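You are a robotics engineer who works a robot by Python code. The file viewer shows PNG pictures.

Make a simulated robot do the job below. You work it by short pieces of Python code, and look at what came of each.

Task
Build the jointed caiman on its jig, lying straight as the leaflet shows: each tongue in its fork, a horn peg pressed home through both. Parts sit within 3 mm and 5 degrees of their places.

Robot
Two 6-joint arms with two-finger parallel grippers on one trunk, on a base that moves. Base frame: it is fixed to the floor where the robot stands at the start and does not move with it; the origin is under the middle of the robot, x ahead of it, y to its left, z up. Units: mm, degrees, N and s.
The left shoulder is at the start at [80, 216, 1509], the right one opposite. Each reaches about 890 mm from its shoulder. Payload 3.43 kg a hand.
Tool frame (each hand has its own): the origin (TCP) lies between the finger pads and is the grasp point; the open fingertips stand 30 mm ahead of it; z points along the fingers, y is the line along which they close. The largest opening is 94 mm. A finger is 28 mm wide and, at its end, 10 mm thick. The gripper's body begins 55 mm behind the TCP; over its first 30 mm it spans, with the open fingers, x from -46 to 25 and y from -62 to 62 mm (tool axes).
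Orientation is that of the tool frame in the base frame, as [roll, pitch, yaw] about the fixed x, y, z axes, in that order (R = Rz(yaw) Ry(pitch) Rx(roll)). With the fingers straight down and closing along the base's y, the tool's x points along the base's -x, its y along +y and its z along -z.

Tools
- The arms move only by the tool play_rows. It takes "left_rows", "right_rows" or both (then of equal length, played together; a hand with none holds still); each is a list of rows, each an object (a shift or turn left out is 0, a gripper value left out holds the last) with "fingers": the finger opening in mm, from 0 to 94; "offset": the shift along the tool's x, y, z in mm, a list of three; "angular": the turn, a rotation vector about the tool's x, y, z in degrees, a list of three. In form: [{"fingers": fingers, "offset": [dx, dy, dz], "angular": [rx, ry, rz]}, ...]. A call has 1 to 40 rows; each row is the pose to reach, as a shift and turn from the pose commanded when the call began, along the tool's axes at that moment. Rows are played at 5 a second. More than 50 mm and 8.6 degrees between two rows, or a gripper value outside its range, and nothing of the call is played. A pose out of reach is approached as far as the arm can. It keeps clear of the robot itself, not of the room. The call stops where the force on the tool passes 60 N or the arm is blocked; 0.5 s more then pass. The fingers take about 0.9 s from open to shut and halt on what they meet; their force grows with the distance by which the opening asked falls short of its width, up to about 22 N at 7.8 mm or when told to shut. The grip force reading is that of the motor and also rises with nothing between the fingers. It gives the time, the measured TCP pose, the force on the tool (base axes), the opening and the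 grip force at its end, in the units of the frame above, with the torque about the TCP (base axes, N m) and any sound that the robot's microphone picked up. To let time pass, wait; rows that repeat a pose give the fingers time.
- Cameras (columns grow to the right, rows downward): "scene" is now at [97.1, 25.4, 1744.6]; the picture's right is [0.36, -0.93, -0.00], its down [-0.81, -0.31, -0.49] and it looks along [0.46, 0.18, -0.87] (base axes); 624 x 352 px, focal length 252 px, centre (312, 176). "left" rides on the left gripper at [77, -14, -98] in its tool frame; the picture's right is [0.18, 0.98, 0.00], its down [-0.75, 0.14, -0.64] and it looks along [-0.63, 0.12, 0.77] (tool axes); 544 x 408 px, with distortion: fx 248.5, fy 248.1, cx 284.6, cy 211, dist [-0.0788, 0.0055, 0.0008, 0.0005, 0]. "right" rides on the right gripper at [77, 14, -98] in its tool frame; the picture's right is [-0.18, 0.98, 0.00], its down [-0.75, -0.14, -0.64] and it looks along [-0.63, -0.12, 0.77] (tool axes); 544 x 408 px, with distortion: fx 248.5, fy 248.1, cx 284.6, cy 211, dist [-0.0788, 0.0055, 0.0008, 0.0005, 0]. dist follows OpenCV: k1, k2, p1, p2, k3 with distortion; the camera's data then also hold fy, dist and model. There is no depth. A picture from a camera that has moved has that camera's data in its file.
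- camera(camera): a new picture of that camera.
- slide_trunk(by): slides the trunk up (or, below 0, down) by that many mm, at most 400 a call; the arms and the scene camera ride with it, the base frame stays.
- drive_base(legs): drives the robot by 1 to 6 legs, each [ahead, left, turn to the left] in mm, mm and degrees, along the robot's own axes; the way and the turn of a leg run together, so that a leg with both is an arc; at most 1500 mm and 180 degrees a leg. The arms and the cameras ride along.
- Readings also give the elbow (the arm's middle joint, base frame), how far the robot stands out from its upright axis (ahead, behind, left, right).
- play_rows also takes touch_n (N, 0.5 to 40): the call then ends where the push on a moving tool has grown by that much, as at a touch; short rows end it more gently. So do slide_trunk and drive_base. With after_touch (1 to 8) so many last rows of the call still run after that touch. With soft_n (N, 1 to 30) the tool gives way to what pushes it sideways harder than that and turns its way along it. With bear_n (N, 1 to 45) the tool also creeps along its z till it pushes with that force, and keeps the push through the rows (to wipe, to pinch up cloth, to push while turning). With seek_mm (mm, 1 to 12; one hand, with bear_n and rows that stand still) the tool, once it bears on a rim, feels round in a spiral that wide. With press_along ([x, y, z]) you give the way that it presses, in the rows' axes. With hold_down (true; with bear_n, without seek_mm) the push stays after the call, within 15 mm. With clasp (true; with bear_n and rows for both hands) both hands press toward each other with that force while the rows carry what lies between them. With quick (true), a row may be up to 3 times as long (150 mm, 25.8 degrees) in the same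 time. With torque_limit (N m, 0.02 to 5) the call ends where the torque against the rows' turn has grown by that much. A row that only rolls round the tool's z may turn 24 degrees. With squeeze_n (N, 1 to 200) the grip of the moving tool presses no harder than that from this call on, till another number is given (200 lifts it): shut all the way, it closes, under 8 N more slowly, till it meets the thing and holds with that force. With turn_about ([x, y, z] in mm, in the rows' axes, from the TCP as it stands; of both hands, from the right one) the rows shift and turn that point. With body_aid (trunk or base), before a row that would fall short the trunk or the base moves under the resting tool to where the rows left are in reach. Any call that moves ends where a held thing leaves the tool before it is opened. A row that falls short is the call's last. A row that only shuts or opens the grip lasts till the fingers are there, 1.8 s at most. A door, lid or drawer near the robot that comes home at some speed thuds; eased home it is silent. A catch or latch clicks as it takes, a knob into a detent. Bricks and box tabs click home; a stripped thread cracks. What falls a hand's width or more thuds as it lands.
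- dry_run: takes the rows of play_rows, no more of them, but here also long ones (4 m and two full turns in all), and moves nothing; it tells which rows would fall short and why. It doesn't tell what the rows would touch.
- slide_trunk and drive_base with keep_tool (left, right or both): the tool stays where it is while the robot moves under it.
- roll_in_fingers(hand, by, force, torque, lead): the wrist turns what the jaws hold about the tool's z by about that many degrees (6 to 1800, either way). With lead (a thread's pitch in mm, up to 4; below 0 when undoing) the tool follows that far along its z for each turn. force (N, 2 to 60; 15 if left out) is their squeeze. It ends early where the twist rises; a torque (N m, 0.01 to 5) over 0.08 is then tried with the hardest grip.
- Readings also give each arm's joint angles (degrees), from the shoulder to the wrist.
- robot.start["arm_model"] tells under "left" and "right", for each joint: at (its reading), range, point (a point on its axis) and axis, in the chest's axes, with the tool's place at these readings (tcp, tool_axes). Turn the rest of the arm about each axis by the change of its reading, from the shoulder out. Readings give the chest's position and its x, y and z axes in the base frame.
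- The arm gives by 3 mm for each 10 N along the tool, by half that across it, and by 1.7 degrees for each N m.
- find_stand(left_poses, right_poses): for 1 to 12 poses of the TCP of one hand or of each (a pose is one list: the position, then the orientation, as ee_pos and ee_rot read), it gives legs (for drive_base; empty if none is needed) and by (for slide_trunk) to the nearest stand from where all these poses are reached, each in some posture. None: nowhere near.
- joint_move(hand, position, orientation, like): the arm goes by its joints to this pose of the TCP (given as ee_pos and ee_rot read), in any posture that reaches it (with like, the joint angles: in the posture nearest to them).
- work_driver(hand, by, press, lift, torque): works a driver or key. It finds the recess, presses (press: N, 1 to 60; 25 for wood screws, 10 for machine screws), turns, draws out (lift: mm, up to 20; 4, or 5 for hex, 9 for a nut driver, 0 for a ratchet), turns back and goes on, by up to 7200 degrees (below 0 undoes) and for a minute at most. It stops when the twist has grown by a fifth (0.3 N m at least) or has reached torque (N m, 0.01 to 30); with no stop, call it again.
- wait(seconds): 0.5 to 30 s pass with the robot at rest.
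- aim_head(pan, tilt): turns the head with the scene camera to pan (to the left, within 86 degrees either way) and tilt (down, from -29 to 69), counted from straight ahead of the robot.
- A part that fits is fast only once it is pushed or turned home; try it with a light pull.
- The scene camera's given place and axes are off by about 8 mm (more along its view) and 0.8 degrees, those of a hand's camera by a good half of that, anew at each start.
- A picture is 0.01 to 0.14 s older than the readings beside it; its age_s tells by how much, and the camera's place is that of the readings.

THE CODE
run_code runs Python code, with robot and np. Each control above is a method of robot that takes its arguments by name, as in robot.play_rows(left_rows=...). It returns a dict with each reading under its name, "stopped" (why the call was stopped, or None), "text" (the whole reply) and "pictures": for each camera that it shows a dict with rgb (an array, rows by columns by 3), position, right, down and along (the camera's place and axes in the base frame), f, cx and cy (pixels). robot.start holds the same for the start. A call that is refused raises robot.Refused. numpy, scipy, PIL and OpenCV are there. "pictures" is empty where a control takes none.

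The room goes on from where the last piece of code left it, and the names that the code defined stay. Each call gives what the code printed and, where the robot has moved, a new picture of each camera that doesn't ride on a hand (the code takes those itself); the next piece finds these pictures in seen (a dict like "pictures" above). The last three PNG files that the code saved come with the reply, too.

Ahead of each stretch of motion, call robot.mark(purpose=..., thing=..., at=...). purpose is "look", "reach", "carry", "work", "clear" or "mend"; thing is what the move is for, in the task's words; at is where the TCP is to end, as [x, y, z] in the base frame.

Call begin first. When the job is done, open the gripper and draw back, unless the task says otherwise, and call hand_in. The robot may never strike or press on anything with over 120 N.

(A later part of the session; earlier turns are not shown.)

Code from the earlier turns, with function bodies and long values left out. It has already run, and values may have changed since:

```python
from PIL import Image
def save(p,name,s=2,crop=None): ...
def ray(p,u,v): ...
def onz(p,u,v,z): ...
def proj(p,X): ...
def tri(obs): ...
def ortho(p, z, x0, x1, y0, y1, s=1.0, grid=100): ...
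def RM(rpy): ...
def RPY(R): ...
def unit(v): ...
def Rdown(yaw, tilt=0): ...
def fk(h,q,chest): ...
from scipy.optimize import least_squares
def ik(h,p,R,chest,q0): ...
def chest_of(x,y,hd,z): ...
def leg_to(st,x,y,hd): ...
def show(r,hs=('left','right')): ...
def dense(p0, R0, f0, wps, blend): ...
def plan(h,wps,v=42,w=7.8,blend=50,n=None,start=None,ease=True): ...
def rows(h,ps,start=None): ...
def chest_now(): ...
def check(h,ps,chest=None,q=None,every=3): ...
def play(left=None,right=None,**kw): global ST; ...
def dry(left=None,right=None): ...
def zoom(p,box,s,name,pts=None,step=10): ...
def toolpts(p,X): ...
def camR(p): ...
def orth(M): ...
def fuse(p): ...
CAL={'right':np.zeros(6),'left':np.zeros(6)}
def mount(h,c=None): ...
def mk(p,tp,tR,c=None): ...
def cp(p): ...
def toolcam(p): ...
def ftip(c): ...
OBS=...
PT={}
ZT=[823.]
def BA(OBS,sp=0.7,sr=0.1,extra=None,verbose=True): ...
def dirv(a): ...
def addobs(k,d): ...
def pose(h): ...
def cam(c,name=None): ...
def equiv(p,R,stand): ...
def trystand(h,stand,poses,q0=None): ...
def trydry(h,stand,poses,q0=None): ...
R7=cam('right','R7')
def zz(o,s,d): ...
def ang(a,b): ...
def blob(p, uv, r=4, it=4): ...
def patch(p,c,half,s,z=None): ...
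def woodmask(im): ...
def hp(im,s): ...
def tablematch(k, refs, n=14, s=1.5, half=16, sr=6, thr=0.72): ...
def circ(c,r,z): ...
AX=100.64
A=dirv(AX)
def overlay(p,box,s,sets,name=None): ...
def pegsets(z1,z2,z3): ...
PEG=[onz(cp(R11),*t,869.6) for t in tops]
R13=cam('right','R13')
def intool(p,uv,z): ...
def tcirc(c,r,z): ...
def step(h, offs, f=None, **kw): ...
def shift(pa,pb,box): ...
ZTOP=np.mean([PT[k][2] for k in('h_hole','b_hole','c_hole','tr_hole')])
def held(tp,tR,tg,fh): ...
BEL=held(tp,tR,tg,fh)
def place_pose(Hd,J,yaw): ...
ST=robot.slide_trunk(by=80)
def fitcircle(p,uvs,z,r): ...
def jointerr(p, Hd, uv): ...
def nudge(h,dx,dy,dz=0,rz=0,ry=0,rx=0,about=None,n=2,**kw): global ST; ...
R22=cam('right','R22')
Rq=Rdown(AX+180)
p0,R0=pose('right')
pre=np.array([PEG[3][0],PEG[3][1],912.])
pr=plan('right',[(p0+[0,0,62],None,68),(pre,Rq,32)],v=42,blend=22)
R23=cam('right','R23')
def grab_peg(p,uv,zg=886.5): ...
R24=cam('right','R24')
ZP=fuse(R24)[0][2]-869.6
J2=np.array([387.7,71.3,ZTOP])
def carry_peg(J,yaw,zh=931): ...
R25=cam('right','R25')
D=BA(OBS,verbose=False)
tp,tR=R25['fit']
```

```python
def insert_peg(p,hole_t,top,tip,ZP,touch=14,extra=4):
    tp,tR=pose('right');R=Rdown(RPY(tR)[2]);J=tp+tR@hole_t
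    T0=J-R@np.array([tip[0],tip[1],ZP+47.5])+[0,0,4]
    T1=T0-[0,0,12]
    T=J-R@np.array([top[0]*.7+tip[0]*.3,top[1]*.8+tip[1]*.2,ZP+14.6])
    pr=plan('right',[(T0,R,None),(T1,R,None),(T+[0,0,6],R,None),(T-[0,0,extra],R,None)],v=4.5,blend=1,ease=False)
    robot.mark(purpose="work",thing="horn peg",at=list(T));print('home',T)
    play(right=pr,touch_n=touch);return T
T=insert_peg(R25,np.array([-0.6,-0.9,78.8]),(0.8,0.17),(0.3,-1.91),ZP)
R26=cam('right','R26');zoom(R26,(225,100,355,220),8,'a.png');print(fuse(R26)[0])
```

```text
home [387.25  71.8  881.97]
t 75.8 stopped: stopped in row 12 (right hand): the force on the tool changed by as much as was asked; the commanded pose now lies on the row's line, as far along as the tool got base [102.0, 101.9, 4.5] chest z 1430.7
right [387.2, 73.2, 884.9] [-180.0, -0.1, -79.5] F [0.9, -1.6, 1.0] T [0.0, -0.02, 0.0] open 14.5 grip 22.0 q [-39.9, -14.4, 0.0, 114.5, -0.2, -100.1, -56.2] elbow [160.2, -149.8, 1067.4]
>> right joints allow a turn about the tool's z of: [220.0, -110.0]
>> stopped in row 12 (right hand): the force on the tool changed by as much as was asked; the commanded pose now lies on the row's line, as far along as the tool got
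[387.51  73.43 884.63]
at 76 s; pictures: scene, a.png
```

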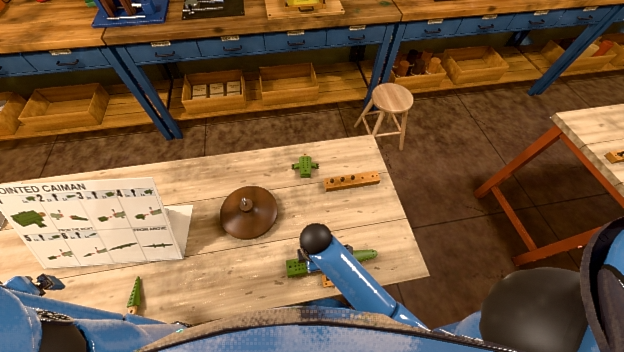

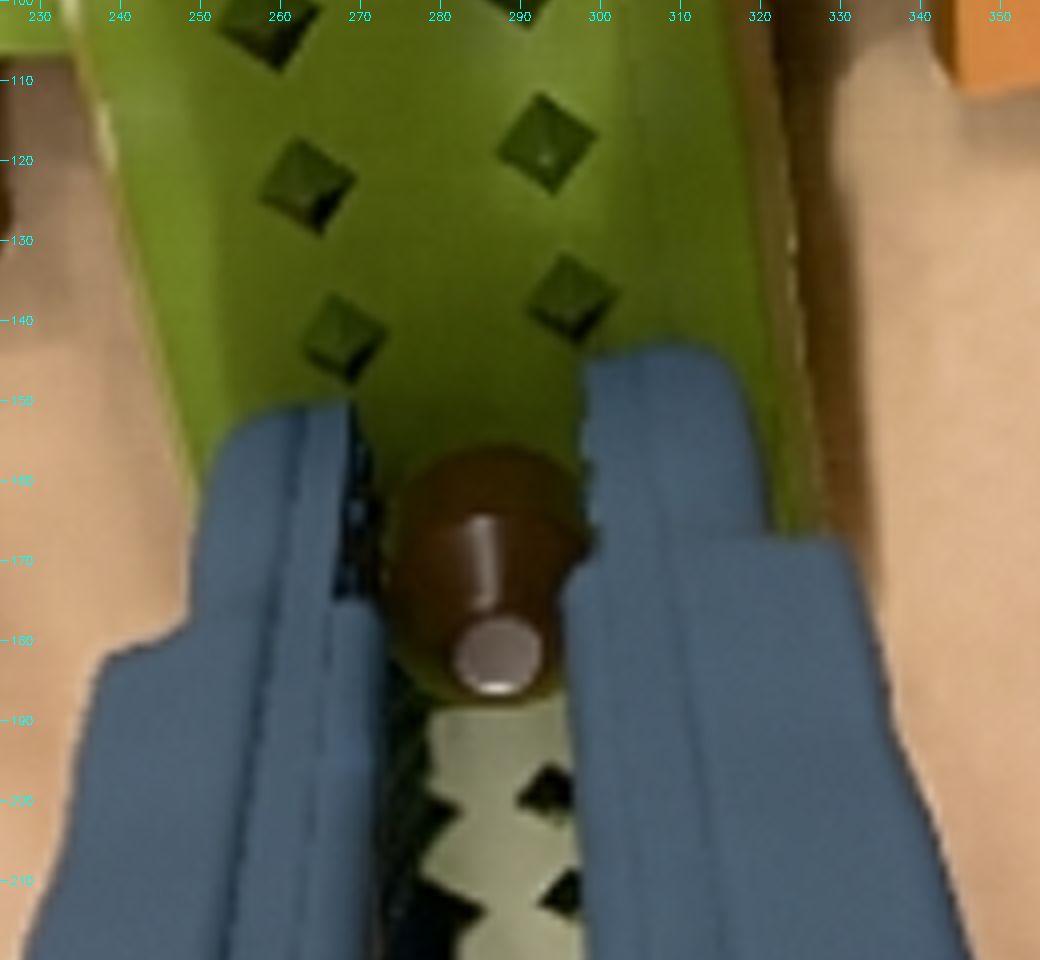

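```python
step('right',[(0,-0.6,-3),(0,-0.8,-6),(0,-0.8,-8.5),(0,-0.8,-8.5)])
R27=cam('right','R27');zoom(R27,(225,100,355,220),8,'a.png');print(fuse(R27)[0])
print('scutes',shift(R26,R27,(255,108,305,148)),'peg',shift(R26,R27,(280,174,295,190)))
```

```text
t 76.6 stopped: None base [101.9, 101.8, 4.5] chest z 1432.1
right [387.2, 73.1, 884.8] [-180.0, 0.0, -79.5] F [-0.9, -0.8, 22.5] T [-0.01, 0.2, 0.01] open 14.5 grip 22.4 q [-39.7, -14.3, 0.0, 114.2, 0.0, -99.9, -56.4] elbow [157.2, -149.9, 1070.5]
>> right joints allow a turn about the tool's z of: [220.0, -110.0]
[387.51  73.37 884.51]
scutes (array([-0.01,  0.1 ], dtype=float32), 1.0) peg (array([-0.04, -0.11], dtype=float32), 0.99)
at 77 s; pictures: scene, a.png
```

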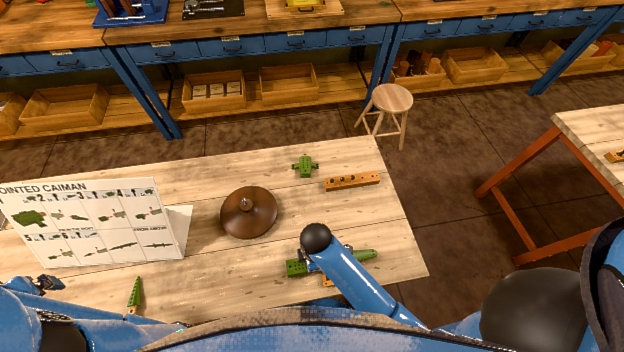

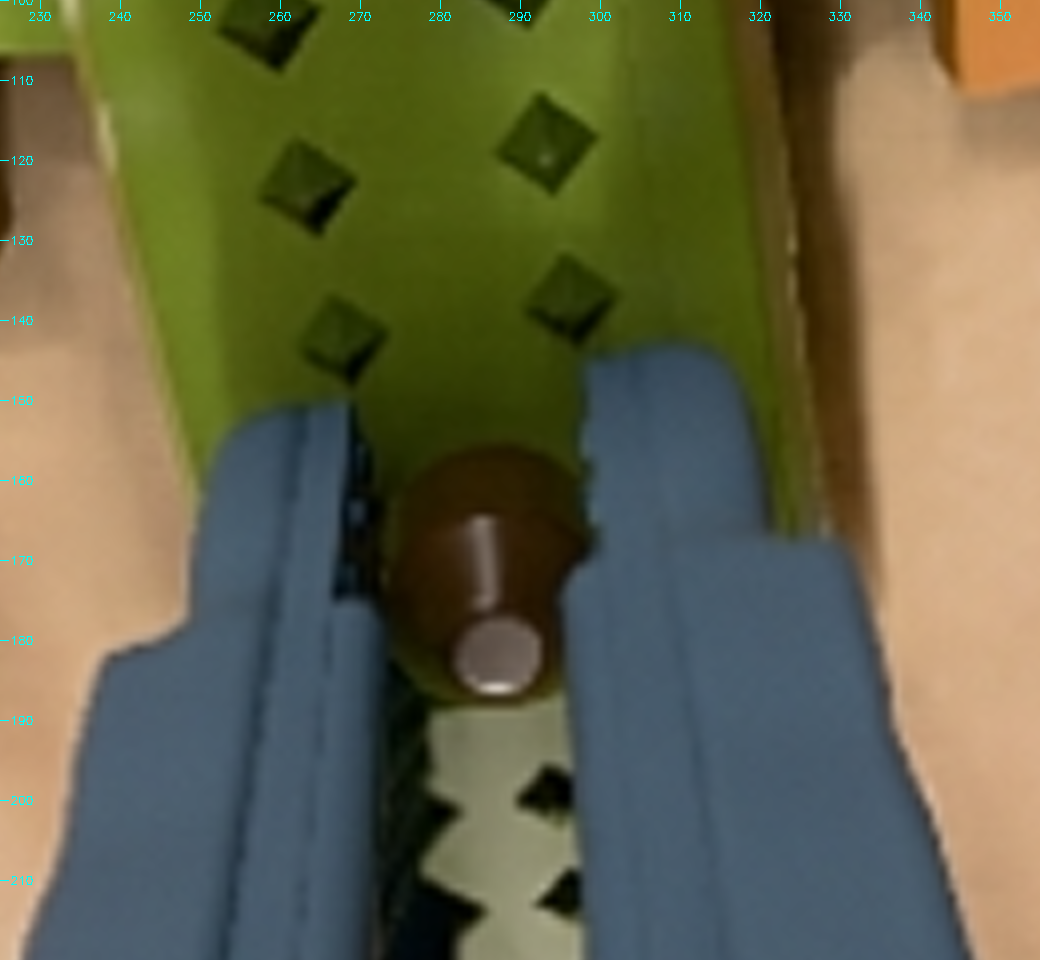

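```python
robot.mark(purpose="mend",thing="horn peg",at=[387.4,72,882+4])
p0,R0=pose('right')
play(right=[(p0+[0,0,8.5],R0,0),(p0+[0,0,8.5],R0,22),(p0+[0,-0.8,13],R0,22),(p0+[0,-0.8,13],R0,0)])
R28=cam('right','R28');print(fuse(R28)[0])
robot.mark(purpose="work",thing="horn peg",at=[387.4,72,886])
step('right',[(0,0,-3),(0,0,-6),(0,0,-9),(0,0,-9)])
R29=cam('right','R29');zoom(R29,(225,100,355,220),8,'a.png');print(fuse(R29)[0])
print('scutes',shift(R28,R29,(255,108,305,146)),'peg',shift(R28,R29,(280,172,295,187)))
```

```text
t 78.3 stopped: None base [102.0, 101.8, 4.5] chest z 1430.7
right [386.1, 72.4, 887.0] [179.9, 0.0, -79.5] F [0.5, 0.2, 0.8] T [0.06, 0.0, 0.01] open 14.5 grip 21.6 q [-39.6, -14.5, 0.0, 115.2, 0.0, -100.6, -56.5] elbow [158.8, -150.9, 1066.9]
>> right joints allow a turn about the tool's z of: [220.0, -110.0]
[386.94  72.45 887.48]
t 79.1 stopped: None base [101.9, 101.9, 4.5] chest z 1431.6
right [387.2, 71.7, 883.2] [-180.0, 0.0, -79.5] F [-1.9, -0.5, 12.9] T [-0.05, 0.11, -0.02] open 14.5 grip 22.1 q [-39.5, -14.5, 0.0, 114.5, 0.0, -99.9, -56.6] elbow [158.8, -150.9, 1066.9]
>> right joints allow a turn about the tool's z of: [220.0, -110.0]
>> heard: snap
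[387.22  72.16 884.08]
scutes (array([0.06, 1.98], dtype=float32), 0.97) peg (array([-0.01, -0.15], dtype=float32), 1.0)
at 79 s; pictures: scene, a.png
```

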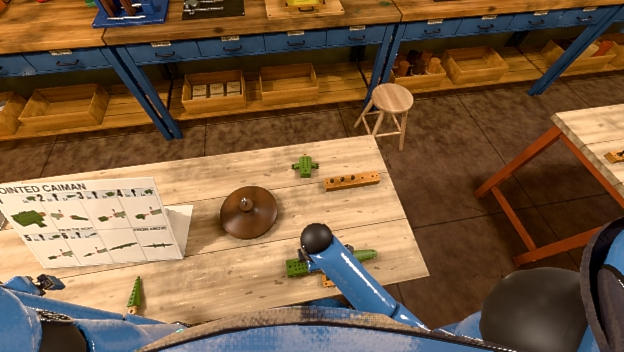

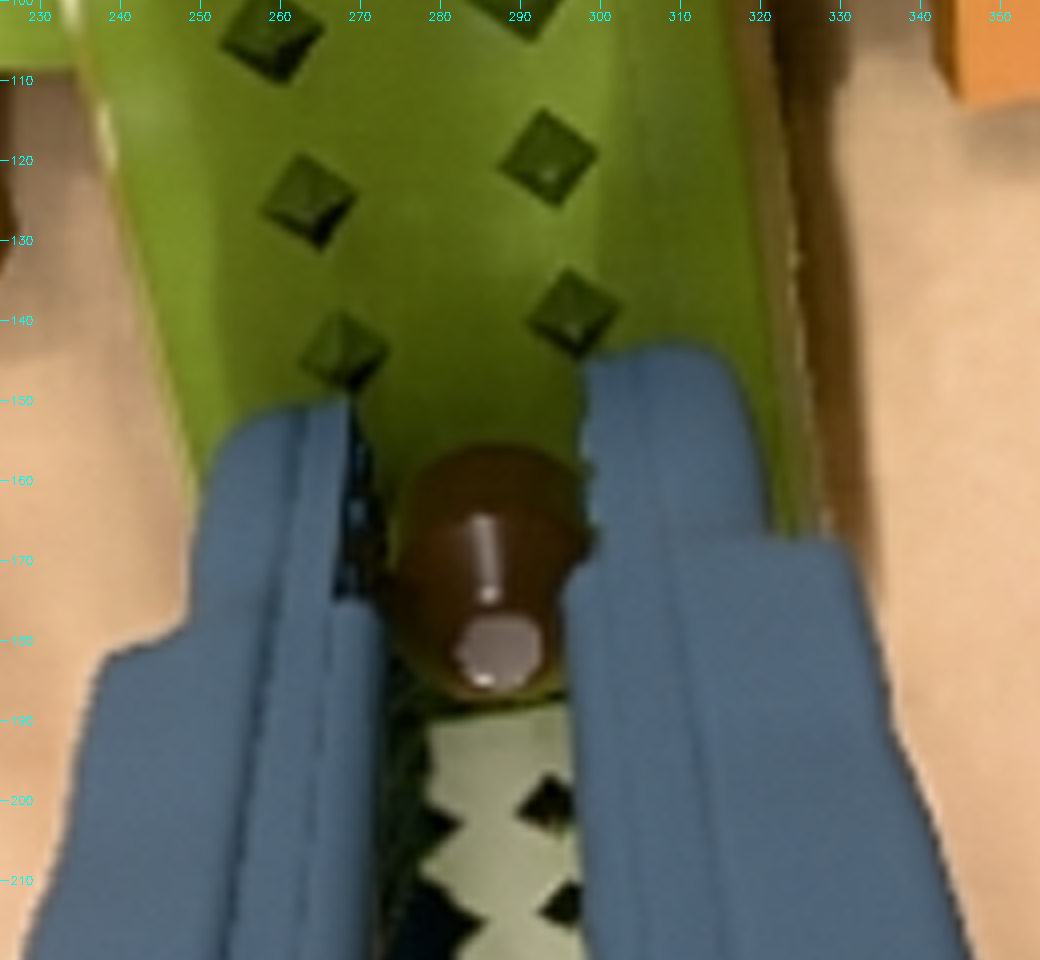

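```python
step('right',[(0,0,3.5),(0,0,7.6),(0,0,7.6),(0,0,7.6)])
R30=cam('right','R30');print(fuse(R30)[0])
print('scutes',shift(R29,R30,(255,108,305,146)),'peg',shift(R29,R30,(280,172,295,187)),'jig',shift(R29,R30,(340,70,410,120)),'belly',shift(R29,R30,(279,194,296,222)))
```

```text
t 80.4 stopped: None base [102.0, 101.8, 4.5] chest z 1430.7
right [388.3, 71.5, 886.3] [180.0, 0.0, -79.4] F [-0.8, 0.1, 0.5] T [0.09, 0.02, -0.05] open 14.5 grip 21.8 q [-39.5, -14.6, 0.0, 115.2, 0.1, -100.5, -56.5] elbow [158.8, -150.9, 1066.9]
>> right joints allow a turn about the tool's z of: [220.0, -110.0]
[388.54  71.76 886.89]
scutes (array([-0.05, -0.3 ], dtype=float32), 1.0) peg (array([ 0.08, -0.2 ], dtype=float32), 1.0) jig (array([-1.53, -0.75], dtype=float32), 0.98) belly (array([ 0.14, -0.03], dtype=float32), 0.99)
at 80 s; pictures: scene
```

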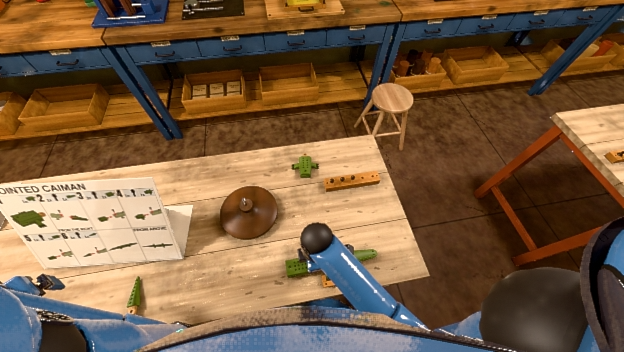

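```python
hy=ang((PT['hp_l5']+PT['hp_r5'])/2,PT['hp_tongue']);print(hy,onz(cp(R7),224.1,55.6,ZTOP),PT['hp_tongue'])
Image.fromarray(ortho(cp(R7),836,700,830,40,170,7,10*5)).save('c.png')
Gh=PT['hp_tongue']-77*dirv(hy);Gh[2]=854;Rhp=Rdown(hy)
def release_peg(dz):
    p0,R0=pose('right');p1=p0-[0,0,dz]
    robot.mark(purpose="clear",thing="horn peg",at=list(p1+[0,0,42]))
    play(right=[(p1,R0,0),(p1,R0,26)])
release_peg(2.8)
p0,R0=pose('right');pre=Gh+[0,0,72]
pr=plan('right',[(p0+[0,0,45],None,26),(pre,Rhp,62)],v=42,blend=25)
check('right',pr,every=3);dry(right=pr)
robot.mark(purpose="reach",thing="caiman's hips",at=list(pre))
play(right=pr)
R31=cam('right','R31');save(R31,'a.png',2.5)
zoom(R31,(190,0,370,190),6,'b.png',proj(cp(R31),[PT[k] for k in PT if k.startswith('hp_')]));
```

```text
2.473253319958674 [726.77 102.3  851.85] [811.57 106.04 839.67]
t 81.3 stopped: None base [102.0, 101.8, 4.5] chest z 1430.7
right [387.2, 70.8, 886.9] [180.0, 0.1, -79.4] F [-0.6, 0.0, 0.0] T [0.0, 0.0, 0.01] open 25.8 grip 0.1 q [-39.4, -14.6, 0.0, 114.9, 0.1, -100.2, -56.7] elbow [154.2, -148.9, 1070.5]
>> right joints allow a turn about the tool's z of: [220.0, -110.0]
0 p [387.  71. 897.] q [ -40.  -14.    0.  117.    0. -102.  -57.] err 0.0 elbow [ 158. -150. 1071.] wrist [ 387.   70. 1102.]
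3 p [451.  77. 931.] q [ -32.   -5.    0.  114.    0. -109.  -79.] err 0.0 elbow [ 201. -110. 1067.] wrist [ 452.   76. 1136.]
6 p [545.  85. 929.] q [ -25.    8.    0.   99.    0. -107. -108.] err 0.0 elbow [ 272.  -70. 1077.] wrist [ 545.   85. 1134.]
9 p [641.  94. 928.] q [ -21.   22.    0.   79.    0. -101. -135.] err 0.0 elbow [ 352.  -41. 1109.] wrist [ 641.   94. 1133.]
12 p [728. 102. 926.] q [ -18.   39.    0.   51.    0.  -90. -159.] err 0.0 elbow [ 434.  -17. 1171.] wrist [ 728.  102. 1131.]
13 p [735. 103. 926.] q [ -17.   40.    0.   48.    0.  -88. -161.] err 0.0 elbow [ 441.  -15. 1178.] wrist [ 735.  103. 1131.]
DRY: every row is in reach
t 84.8 stopped: None base [101.9, 101.8, 4.5] chest z 1430.7
right [734.8, 102.2, 923.2] [-180.0, 0.0, 2.4] F [0.3, 0.8, 0.5] T [-0.03, -0.01, 0.0] open 61.8 grip 0.0 q [-17.3, 40.2, 0.0, 47.8, 0.0, -87.9, -160.8] elbow [441.4, -19.2, 1178.6]
>> right joints allow a turn about the tool's z of: [330.0, -10.0]
at 85 s; pictures: scene, c.png, a.png, b.png
```

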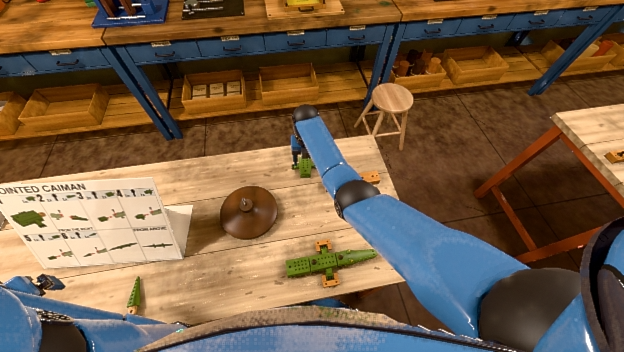

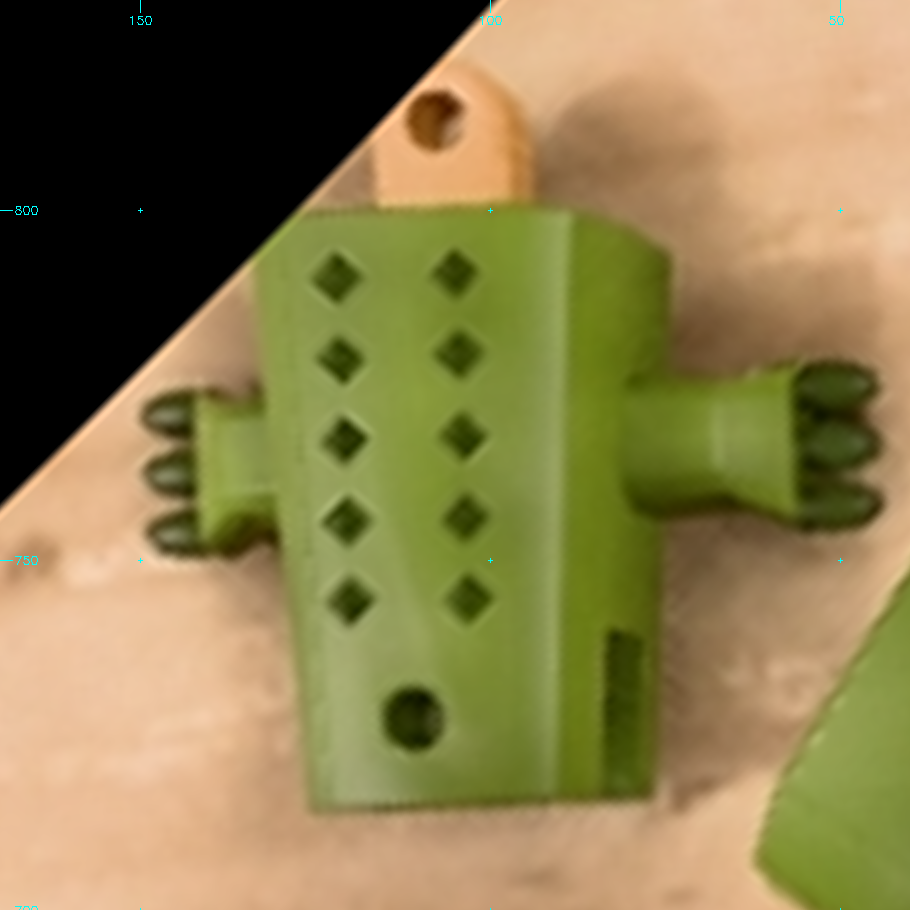

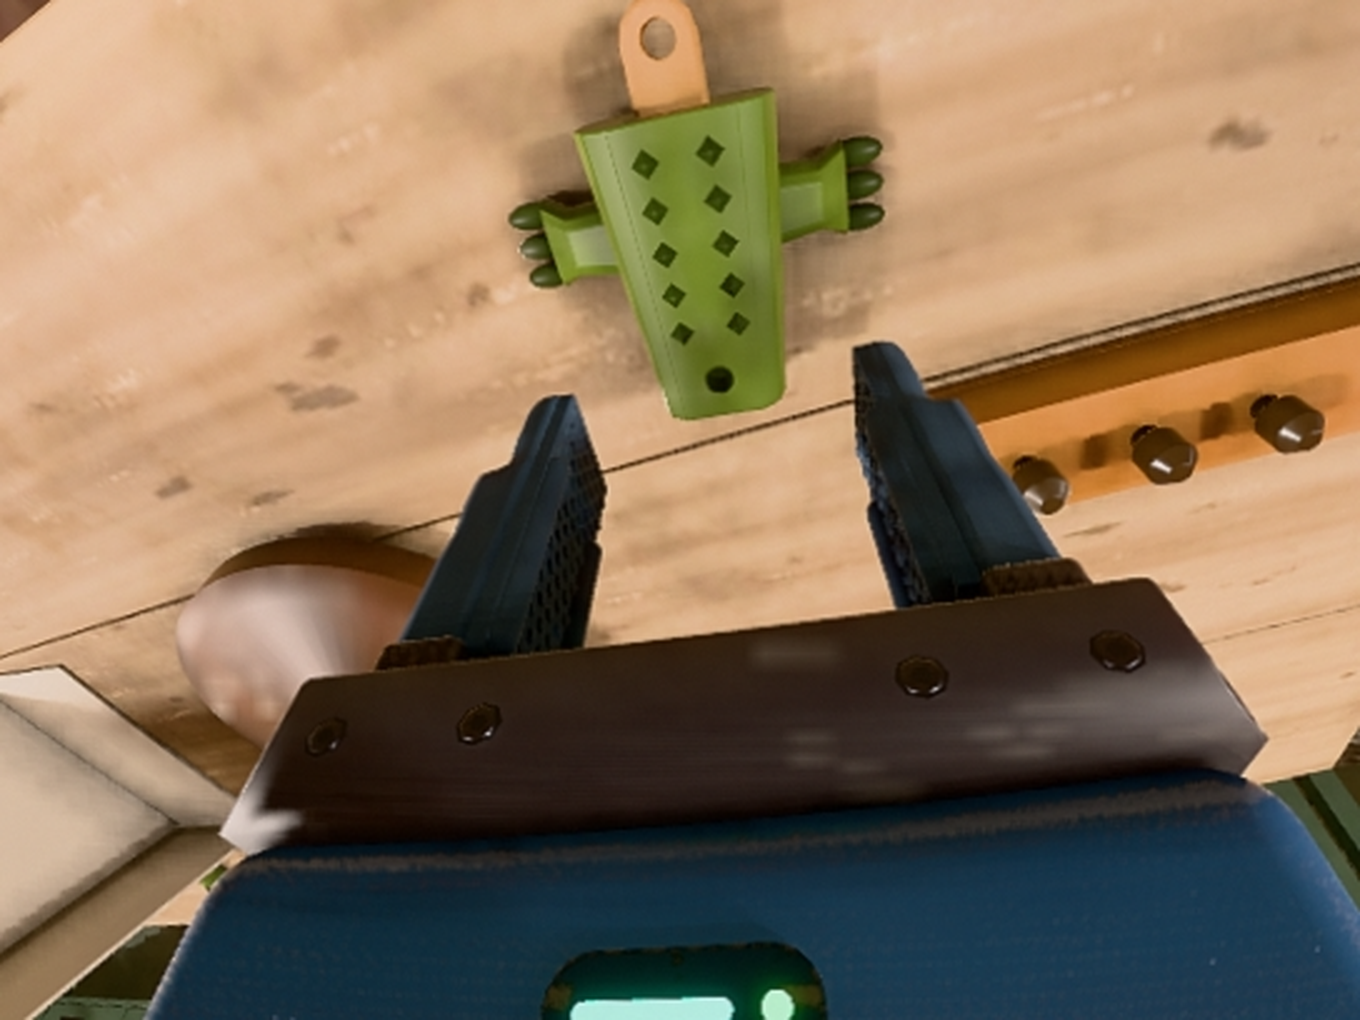

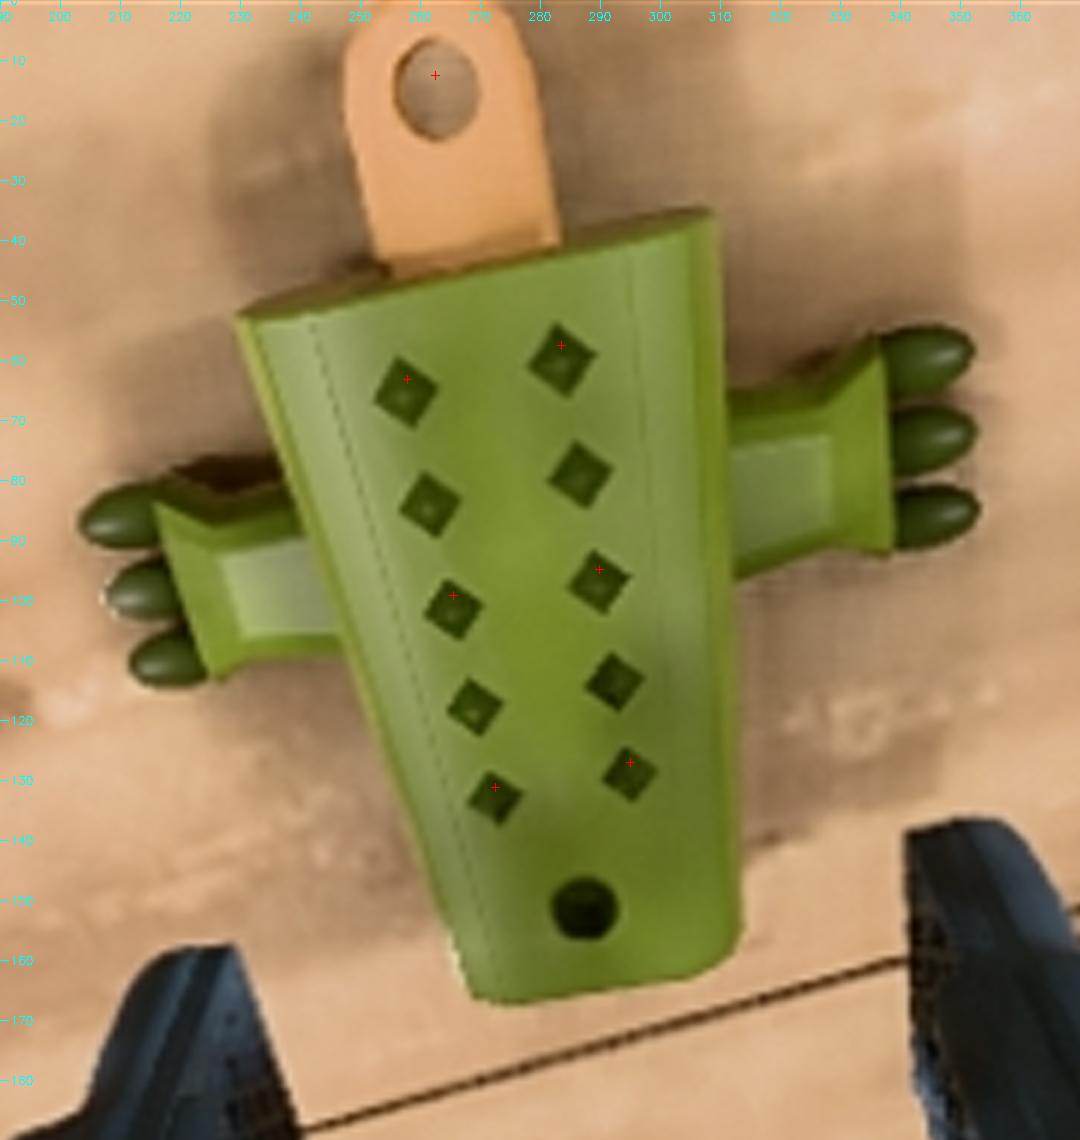

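```python
addobs('R31',zz((190,0),6,{'hp_tongue':(437,88),'hp_l1':(406,392),'hp_r1':(562,360),'hp_l3':(453,609),'hp_r3':(600,582),'hp_l5':(495,799),'hp_r5':(630,774),'hp_hole':(585,909)}))
addobs('R7',{'hp_hole':(224.1,55.6)})
tablematch('R31',['R1','R7'],thr=.9)
D=BA(OBS,verbose=False);print(ZT,CAL['right'],{k:np.abs(D[k][2]).max().round(2) for k in D if k in('R7','R1','R31')})
q=cp(R31);tp,tR=R31['fit'];print(tp,RPY(tR),PT['hp_tongue'],PT['hp_hole'],ang(PT['hp_hole'],PT['hp_tongue']))
for n,uv,z in (('footL',(225.5,113.3),822),('toeL',(218,114.7),822),('footR',(338,92.5),822),('legR',(312.5,96.5),832),('legL',(247,109.5),832)):
    print(n,tR.T@(onz(q,*uv,z)-tp))
```

```text
R1 [728. 263.] d [-1.6  0.4] ncc 0.97
   R1 [777. 214.] d [-1.5  0.2] ncc 0.98
   R1 [744. 236.] d [-1.5  0.1] ncc 0.98
   R1 [746. 195.] d [-1.5  0.3] ncc 0.99
   R1 [746. 324.] d [-1.5  0.1] ncc 0.95
   R7 [619.  83.] d [-1.7  0.2] ncc 0.96
   R7 [604. 145.] d [-1.9  0.6] ncc 0.94
   R7 [644. 128.] d [-1.5  0.6] ncc 0.98
[np.float64(818.019785350439)] [-4.43 -3.41  1.09  0.34  0.35 -0.09] {'R1': np.float64(0.34), 'R31': np.float64(0.13), 'R7': np.float64(0.74)}
[735.45 101.62 923.67] [179.96  -0.08   2.38] [811.48 105.91 839.94] [726.61 102.41 851.96] 2.3566128681051484
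footL [ 18.42 -46.08 101.66]
toeL [ 18.52 -52.34 101.65]
footR [ 18.3   42.62 101.72]
legR [21.33 22.6  91.71]
legL [ 20.8  -26.5   91.67]
at 85 s; pictures: none, as the robot has not moved
```

```python
robot.mark(purpose="reach",thing="caiman's hips",at=list(Gh))
ST=robot.slide_trunk(by=-69.5);show(ST,['right'])
p0,R0=pose('right');d=(PT['hp_hole']-tp)@tR[:,1];print(d)
play(right=[(p0+np.clip(d,-2,2)*R0[:,1],R0,0)])
R32=cam('right','R32');print(fuse(R32)[0]);save(R32,'a.png',2.5);zoom(R32,(190,0,370,230),5,'b.png');
```

```text
t 86.2 stopped: None base [102.0, 101.9, 4.5] chest z 1360.6
right [735.5, 102.0, 855.7] [-180.0, -0.1, 2.4] F [-0.1, -0.2, 0.0] T [0.01, 0.02, 0.02] open 61.8 grip 0.0 q [-17.3, 40.2, 0.0, 47.9, 0.0, -88.0, -160.7] elbow [441.6, -15.9, 1107.6]
-1.2176731604787905
t 87.5 stopped: None base [102.0, 101.8, 4.5] chest z 1360.6
right [734.9, 103.9, 854.6] [-180.0, 0.0, 2.4] F [0.5, -0.6, -0.7] T [-0.02, 0.01, 0.02] open 44.0 grip 22.2 q [-17.5, 40.3, 0.0, 47.7, 0.0, -88.0, -160.5] elbow [440.3, -15.3, 1108.1]
>> right joints allow a turn about the tool's z of: [330.0, -10.0]
[734.9  103.17 854.79]
at 88 s; pictures: scene, a.png, b.png
```

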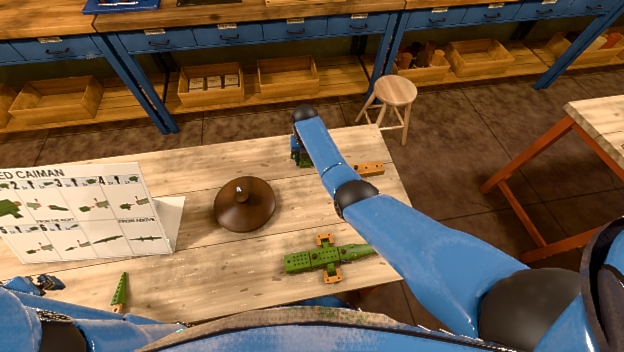

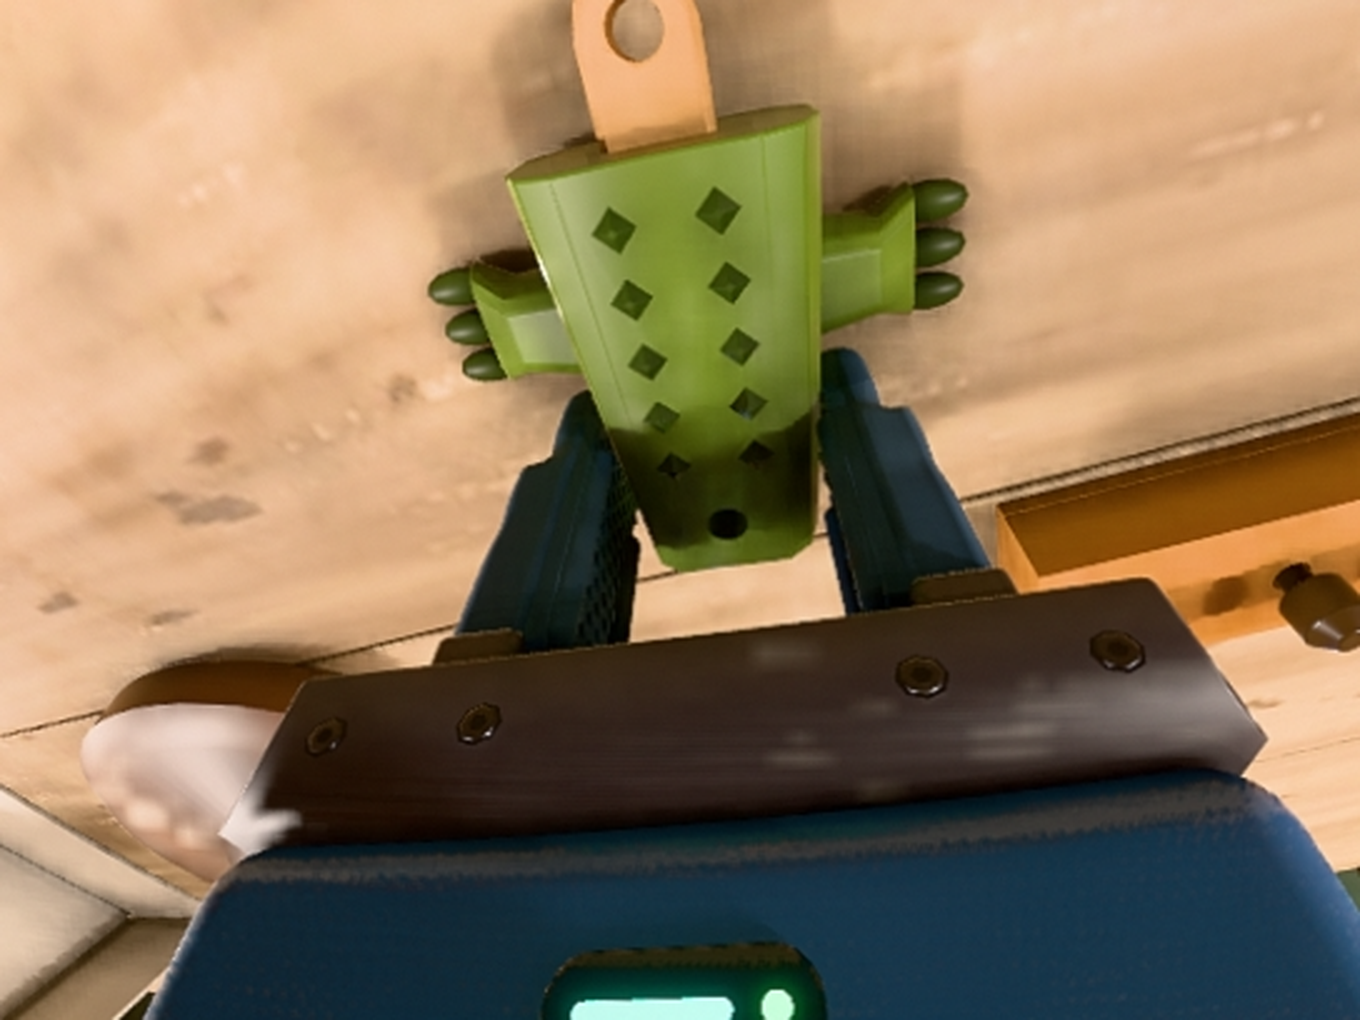

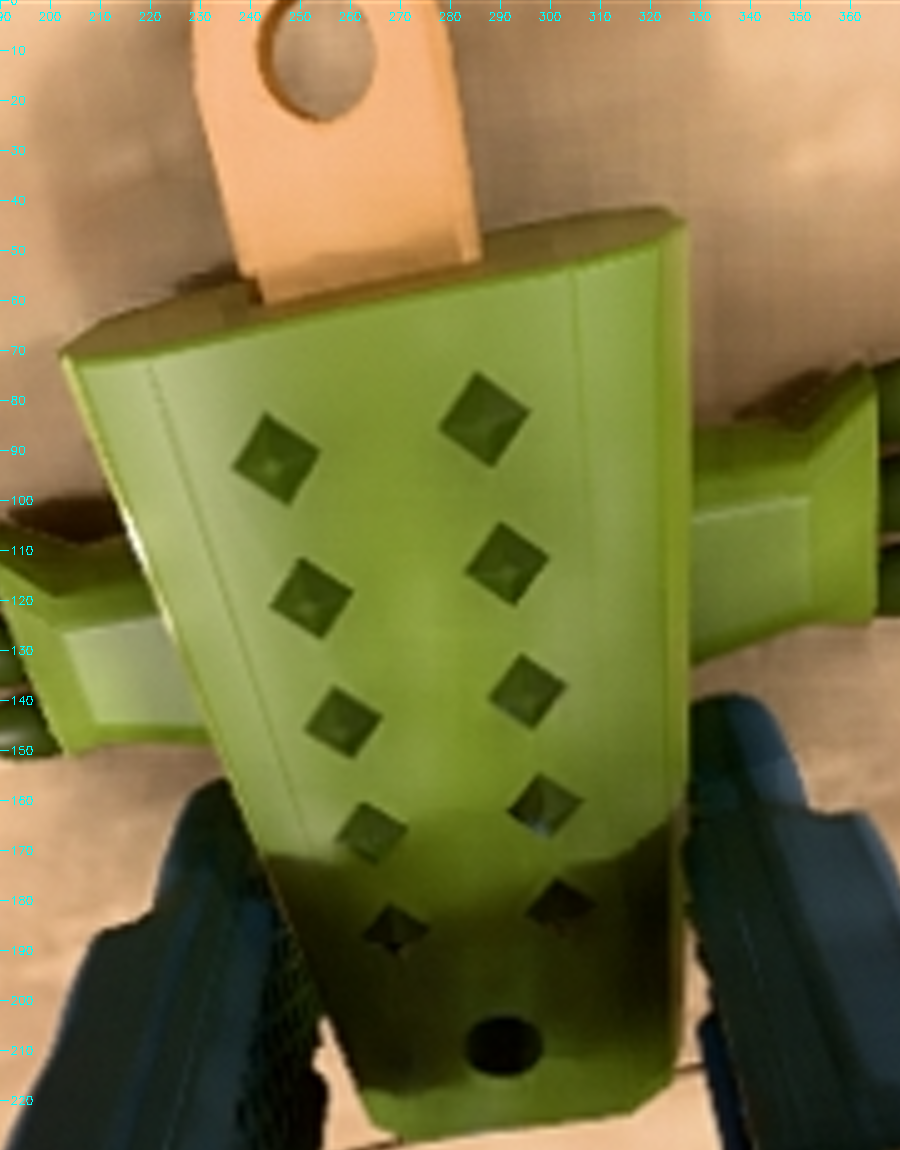

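```python
def pnp_held(p,obs,tgk,fhk):
    # the part still lies on the table: free x,y,z,yaw against the hand's pose
    q=cp(p);X=np.array([PT[k] for k in obs]);U=np.array(list(obs.values()));c=X.mean(0)
    def tf(x,X): return (X-c)@RM([0,0,x[3]]).T+c+x[:3]
    s=least_squares(lambda x:(proj(q,tf(x,X))-U).ravel(),np.zeros(4));print('moved',s.x,'res',np.abs(s.fun).max())
    Hd=held(q['tp'],q['tR'],tf(s.x,PT[tgk]),tf(s.x,PT[fhk]));Hd['zt']-=s.x[2];return Hd
HIP=pnp_held(R32,zz((190,0),5,{'hp_tongue':(316,52),'hp_l1':(276,459),'hp_r1':(485,419),'hp_l3':(343,722),'hp_r3':(527,691),'hp_l5':(394,929),'hp_r5':(561,906),'hp_hole':(504,1046)}),'hp_tongue','hp_hole')
print(HIP,RPY(HIP['Rrel']))
J3=PT['J2']+74.8*A
T,Rb=place_pose(HIP,J3,AX+180);print(T)
robot.mark(purpose="carry",thing="caiman's hips",at=list(T))
ST=robot.slide_trunk(by=72);show(ST,['right'])
pre=T+30*A+[0,0,8]
pr=plan('right',[((570,125,928),Rdown(320),None),(pre+[55,-8,48],Rb,None),(pre,Rb,None)],v=40,blend=40)
check('right',pr,every=2);dry(right=pr+[(T,Rb,0)])
```

```text
moved [ 0.19  0.38 -0.34 -0.43] res 0.5582159178355539
{'tg': array([76.83,  0.36, 15.2 ]), 'fh': array([-8.11, -0.25,  3.16]), 'Rrel': array([[ 1.  ,  0.01,  0.  ],
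       [ 0.01, -1.  , -0.  ],
       [ 0.  ,  0.  , -1.  ]]), 'z': np.float64(854.7852420178519), 'zt': np.float64(839.937730104577)} [179.95  -0.01   0.42]
[359.32 220.33 855.12]
t 89.0 stopped: None base [102.0, 101.8, 4.5] chest z 1433.0
right [734.5, 104.4, 926.5] [-180.0, 0.0, 2.4] F [-0.9, 0.0, -0.4] T [-0.03, 0.01, 0.0] open 44.0 grip 21.7 q [-17.5, 40.1, 0.0, 48.0, 0.0, -88.1, -160.5] elbow [438.4, -15.1, 1179.5]
0 p [727. 105. 927.] q [ -18.   39.    0.   50.    0.  -89. -158.] err 0.0 elbow [ 434.  -15. 1174.] wrist [ 727.  105. 1132.]
2 p [677. 112. 927.] q [ -21.   29.    0.   67.    0.  -96. -143.] err 0.0 elbow [ 387.  -23. 1135.] wrist [ 677.  112. 1132.]
4 p [620. 119. 928.] q [ -24.   21.    0.   80.    0. -101. -124.] err 0.0 elbow [ 340.  -34. 1107.] wrist [ 620.  119. 1133.]
6 p [564. 133. 927.] q [ -29.   14.    0.   90.    0. -104. -105.] err 0.0 elbow [ 300.  -43. 1091.] wrist [ 564.  133. 1132.]
8 p [502. 174. 921.] q [ -39.   10.    0.   94.    0. -104.  -81.] err 0.0 elbow [ 271.  -42. 1083.] wrist [ 502.  174. 1126.]
10 p [441. 218. 914.] q [ -49.    9.    0.   95.    0. -104.  -55.] err 0.0 elbow [ 252.  -37. 1081.] wrist [ 441.  218. 1119.]
12 p [382. 246. 888.] q [-58.   7.   0.  92.   0. -99. -38.] err 0.0 elbow [ 235.  -38. 1078.] wrist [ 382.  246. 1093.]
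14 p [354. 250. 863.] q [-62.   6.   0.  89.   0. -95. -35.] err 0.0 elbow [ 227.  -43. 1077.] wrist [ 354.  250. 1068.]
DRY: right hand would fall short: row 13, 14, 15, 16 (row 13: the arm would meet the robot's body; short by 12.0 mm and 0.0 degrees; no clear posture reaches the last pose from here; it does with the base 0.0 mm ahead and 100.0 to the left; it does with the tool turned by [-3.0, 15.0, 0.0] degrees about the base axes; with body_aid the robot looks for a place from which the rows are in reach)
at 89 s; pictures: scene
```

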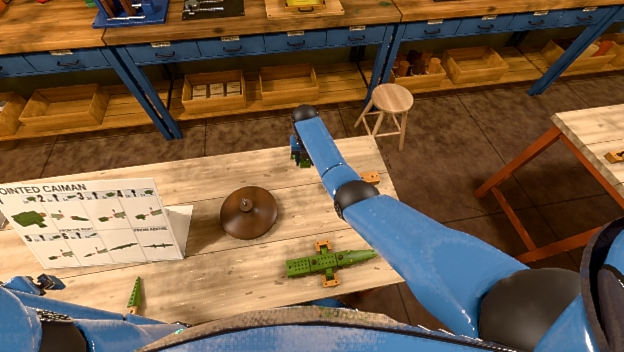

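```python
st3=(84,142,20,1433)
def dry_at(h,stand,ps):
    e=[equiv(p,R,stand)+(f,) for p,R,f in ps]
    print(robot.dry_run(**{h+'_rows':rows(h,e)})['text'][:260])
dry_at('right',st3,[((500,200,915),Rdown(310),0),((418,241,912),Rb,0),(pre,Rb,0),(T,Rb,0),(np.r_[J3[:2],932],Rb,0),(np.r_[J3[:2],880],Rb,0),((695,-75,945),Rb,0),((695,-75,885),Rb,0)])
pm,Rm=equiv(np.array([412,243,912.]),Rb,st3);print(pm,RPY(Rm))
pr=plan('right',[(pm,Rm,None)],v=40)
dry(right=pr)
```

```text
every row is in reach
[445.06 111.47 912.  ] [179.95  -0.01 -94.44]
DRY: every row is in reach
at 89 s; pictures: scene
```

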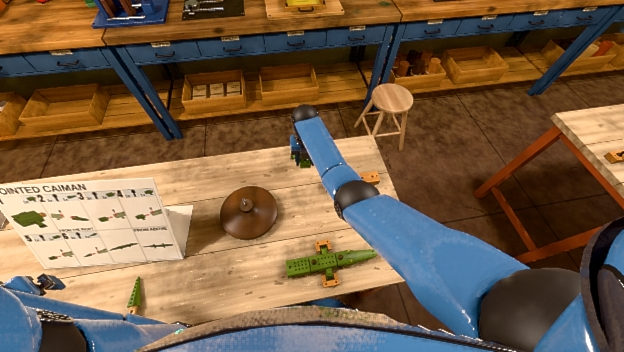

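```python
pm[2]=925
play(right=plan('right',[(pm,Rm,None)],v=40))
R33=cam('right','R33')
ST=robot.drive_base(legs=[leg_to(ST,*st3[:3])]);show(ST)
R34=cam('right','R34');save(R33,'a.png',2);save(R34,'b.png',2)
print(shift(R32,R34,(235,70,310,150)),shift(R32,R34,(232,10,282,45)))
```

```text
t 92.2 stopped: None base [102.0, 101.8, 4.5] chest z 1433.0
right [444.3, 110.9, 926.2] [179.8, 0.1, -94.6] F [0.5, -0.6, -0.4] T [0.02, -0.02, -0.01] open 44.0 grip 21.5 q [-37.5, -2.8, 0.0, 110.8, 0.2, -108.0, -43.5] elbow [213.3, -102.6, 1070.8]
>> right joints allow a turn about the tool's z of: [210.0, -120.0]
t 94.0 stopped: None base [84.0, 138.1, 20.0] chest z 1432.2
left [70.4, 742.8, 1064.0] [169.8, 20.8, -115.7] F [-0.6, -0.8, -0.4] T [-0.03, -0.03, 0.0] open 94.2 grip 0.1 q [72.3, -0.7, 0.0, 132.4, 0.4, -108.5, -25.9] elbow [82.8, 399.1, 1068.1]
right [410.2, 243.4, 925.7] [179.8, 0.0, -78.9] F [0.0, 0.6, -0.2] T [-0.01, -0.03, -0.02] open 44.0 grip 21.9 q [-37.4, -2.8, 0.0, 110.7, 0.2, -108.0, -43.6] elbow [246.9, -22.0, 1069.4]
(array([0.01, 0.16], dtype=float32), 0.74) (array([-7.89, -9.37], dtype=float32), 0.18)
at 94 s; pictures: scene, a.png, b.png
```

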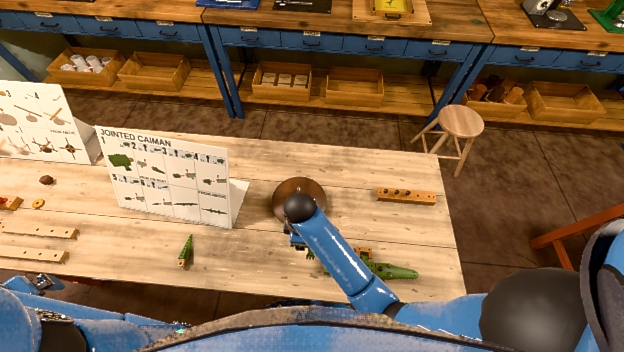

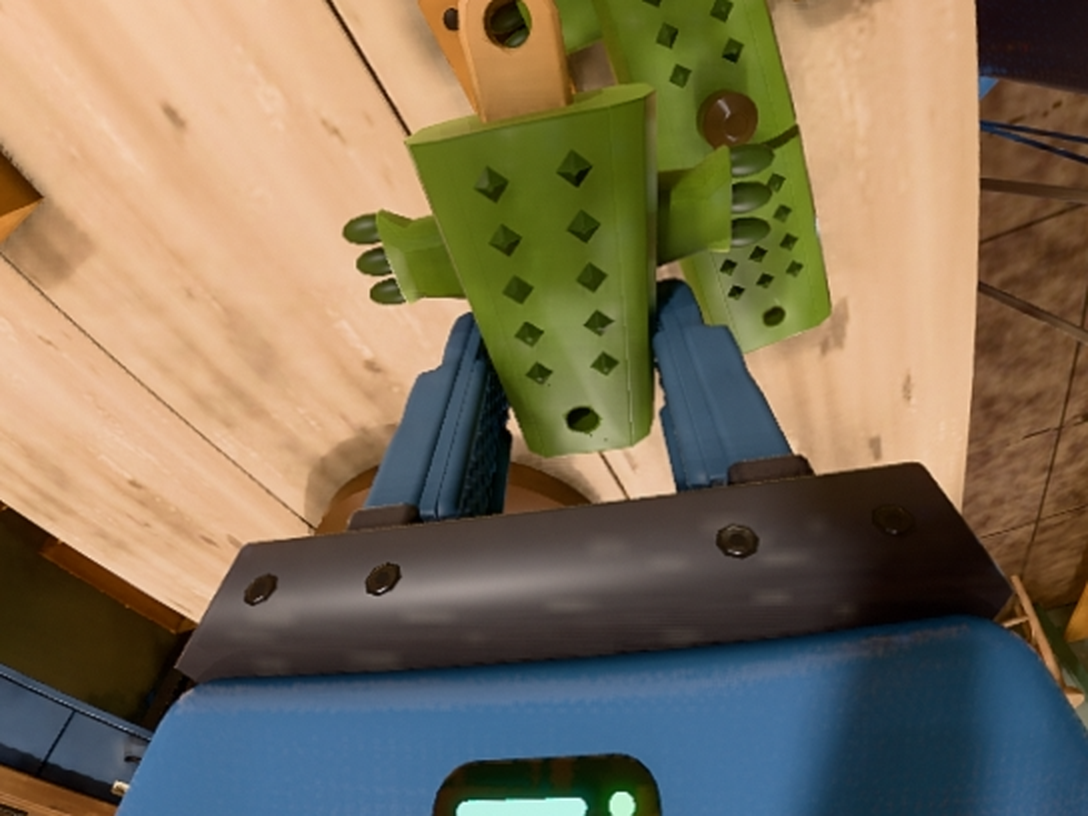

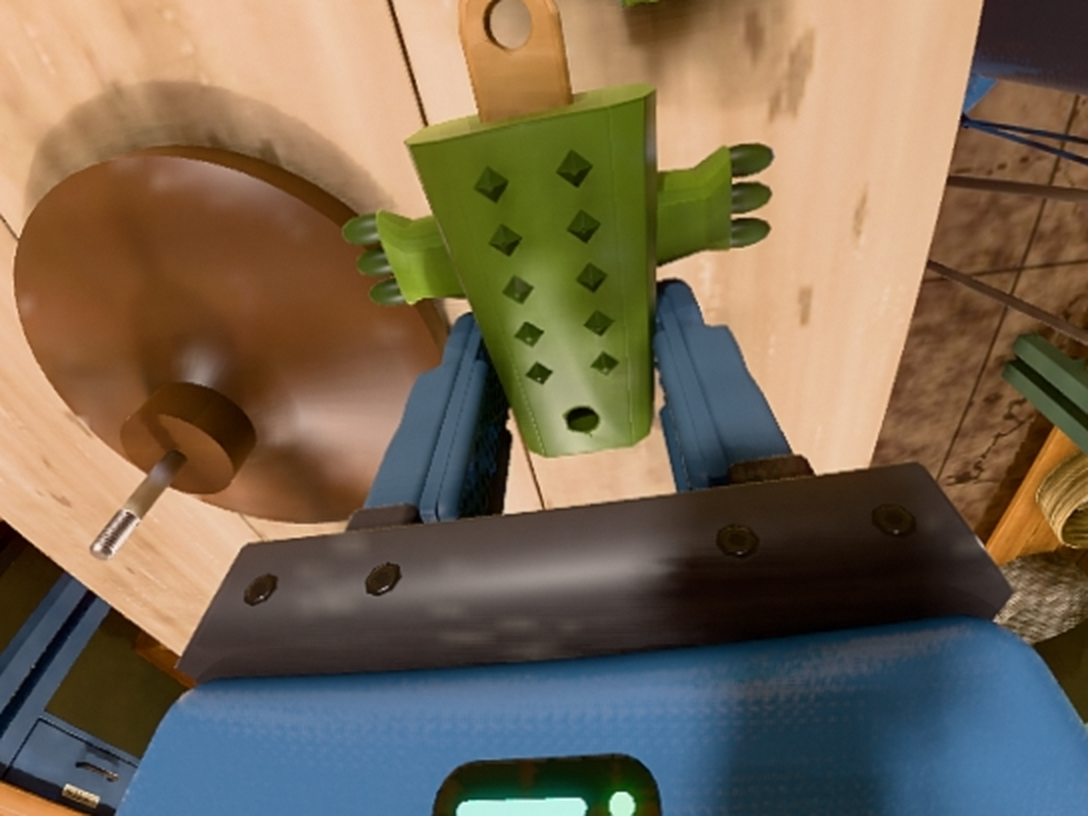

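```python
zoom(R33,(300,0,430,190),7,'a.png')
addobs('R33',{'j_fl':blob(R33,(225.3,9.5),6)})
tablematch('R33',['R25','R7','L'],thr=.88);tablematch('R34',['R33','L','R25','R7'],thr=.88)
```

```text
R25 [556. 137.] d [0.2 0.6] ncc 0.97
   R25 [575.  17.] d [0.2 0.6] ncc 0.99
   R25 [520.  42.] d [0.1 0.6] ncc 0.99
   R25 [619.  82.] d [0.4 0.8] ncc 0.98
   R7 [556. 138.] d [0.3 0.6] ncc 0.94
   R7 [608. 158.] d [0.2 1. ] ncc 0.96
   R7 [619.  82.] d [0.1 0.8] ncc 0.97
   R7 [520.  42.] d [0.2 0.7] ncc 0.97
   L [556. 138.] d [1.  0.8] ncc 0.93
   L [576.  16.] d [0.7 0.6] ncc 0.97
   L [620.  83.] d [1.1 0.6] ncc 0.94
   L [518.  48.] d [0.5 0.6] ncc 0.96
   R33 [306. 261.] d [ 0.2 -0.3] ncc 0.97
   R33 [290. 237.] d [ 0.4 -0.6] ncc 0.98
   R25 [583. 179.] d [-0.   0.7] ncc 0.88
at 94 s; pictures: a.png
```

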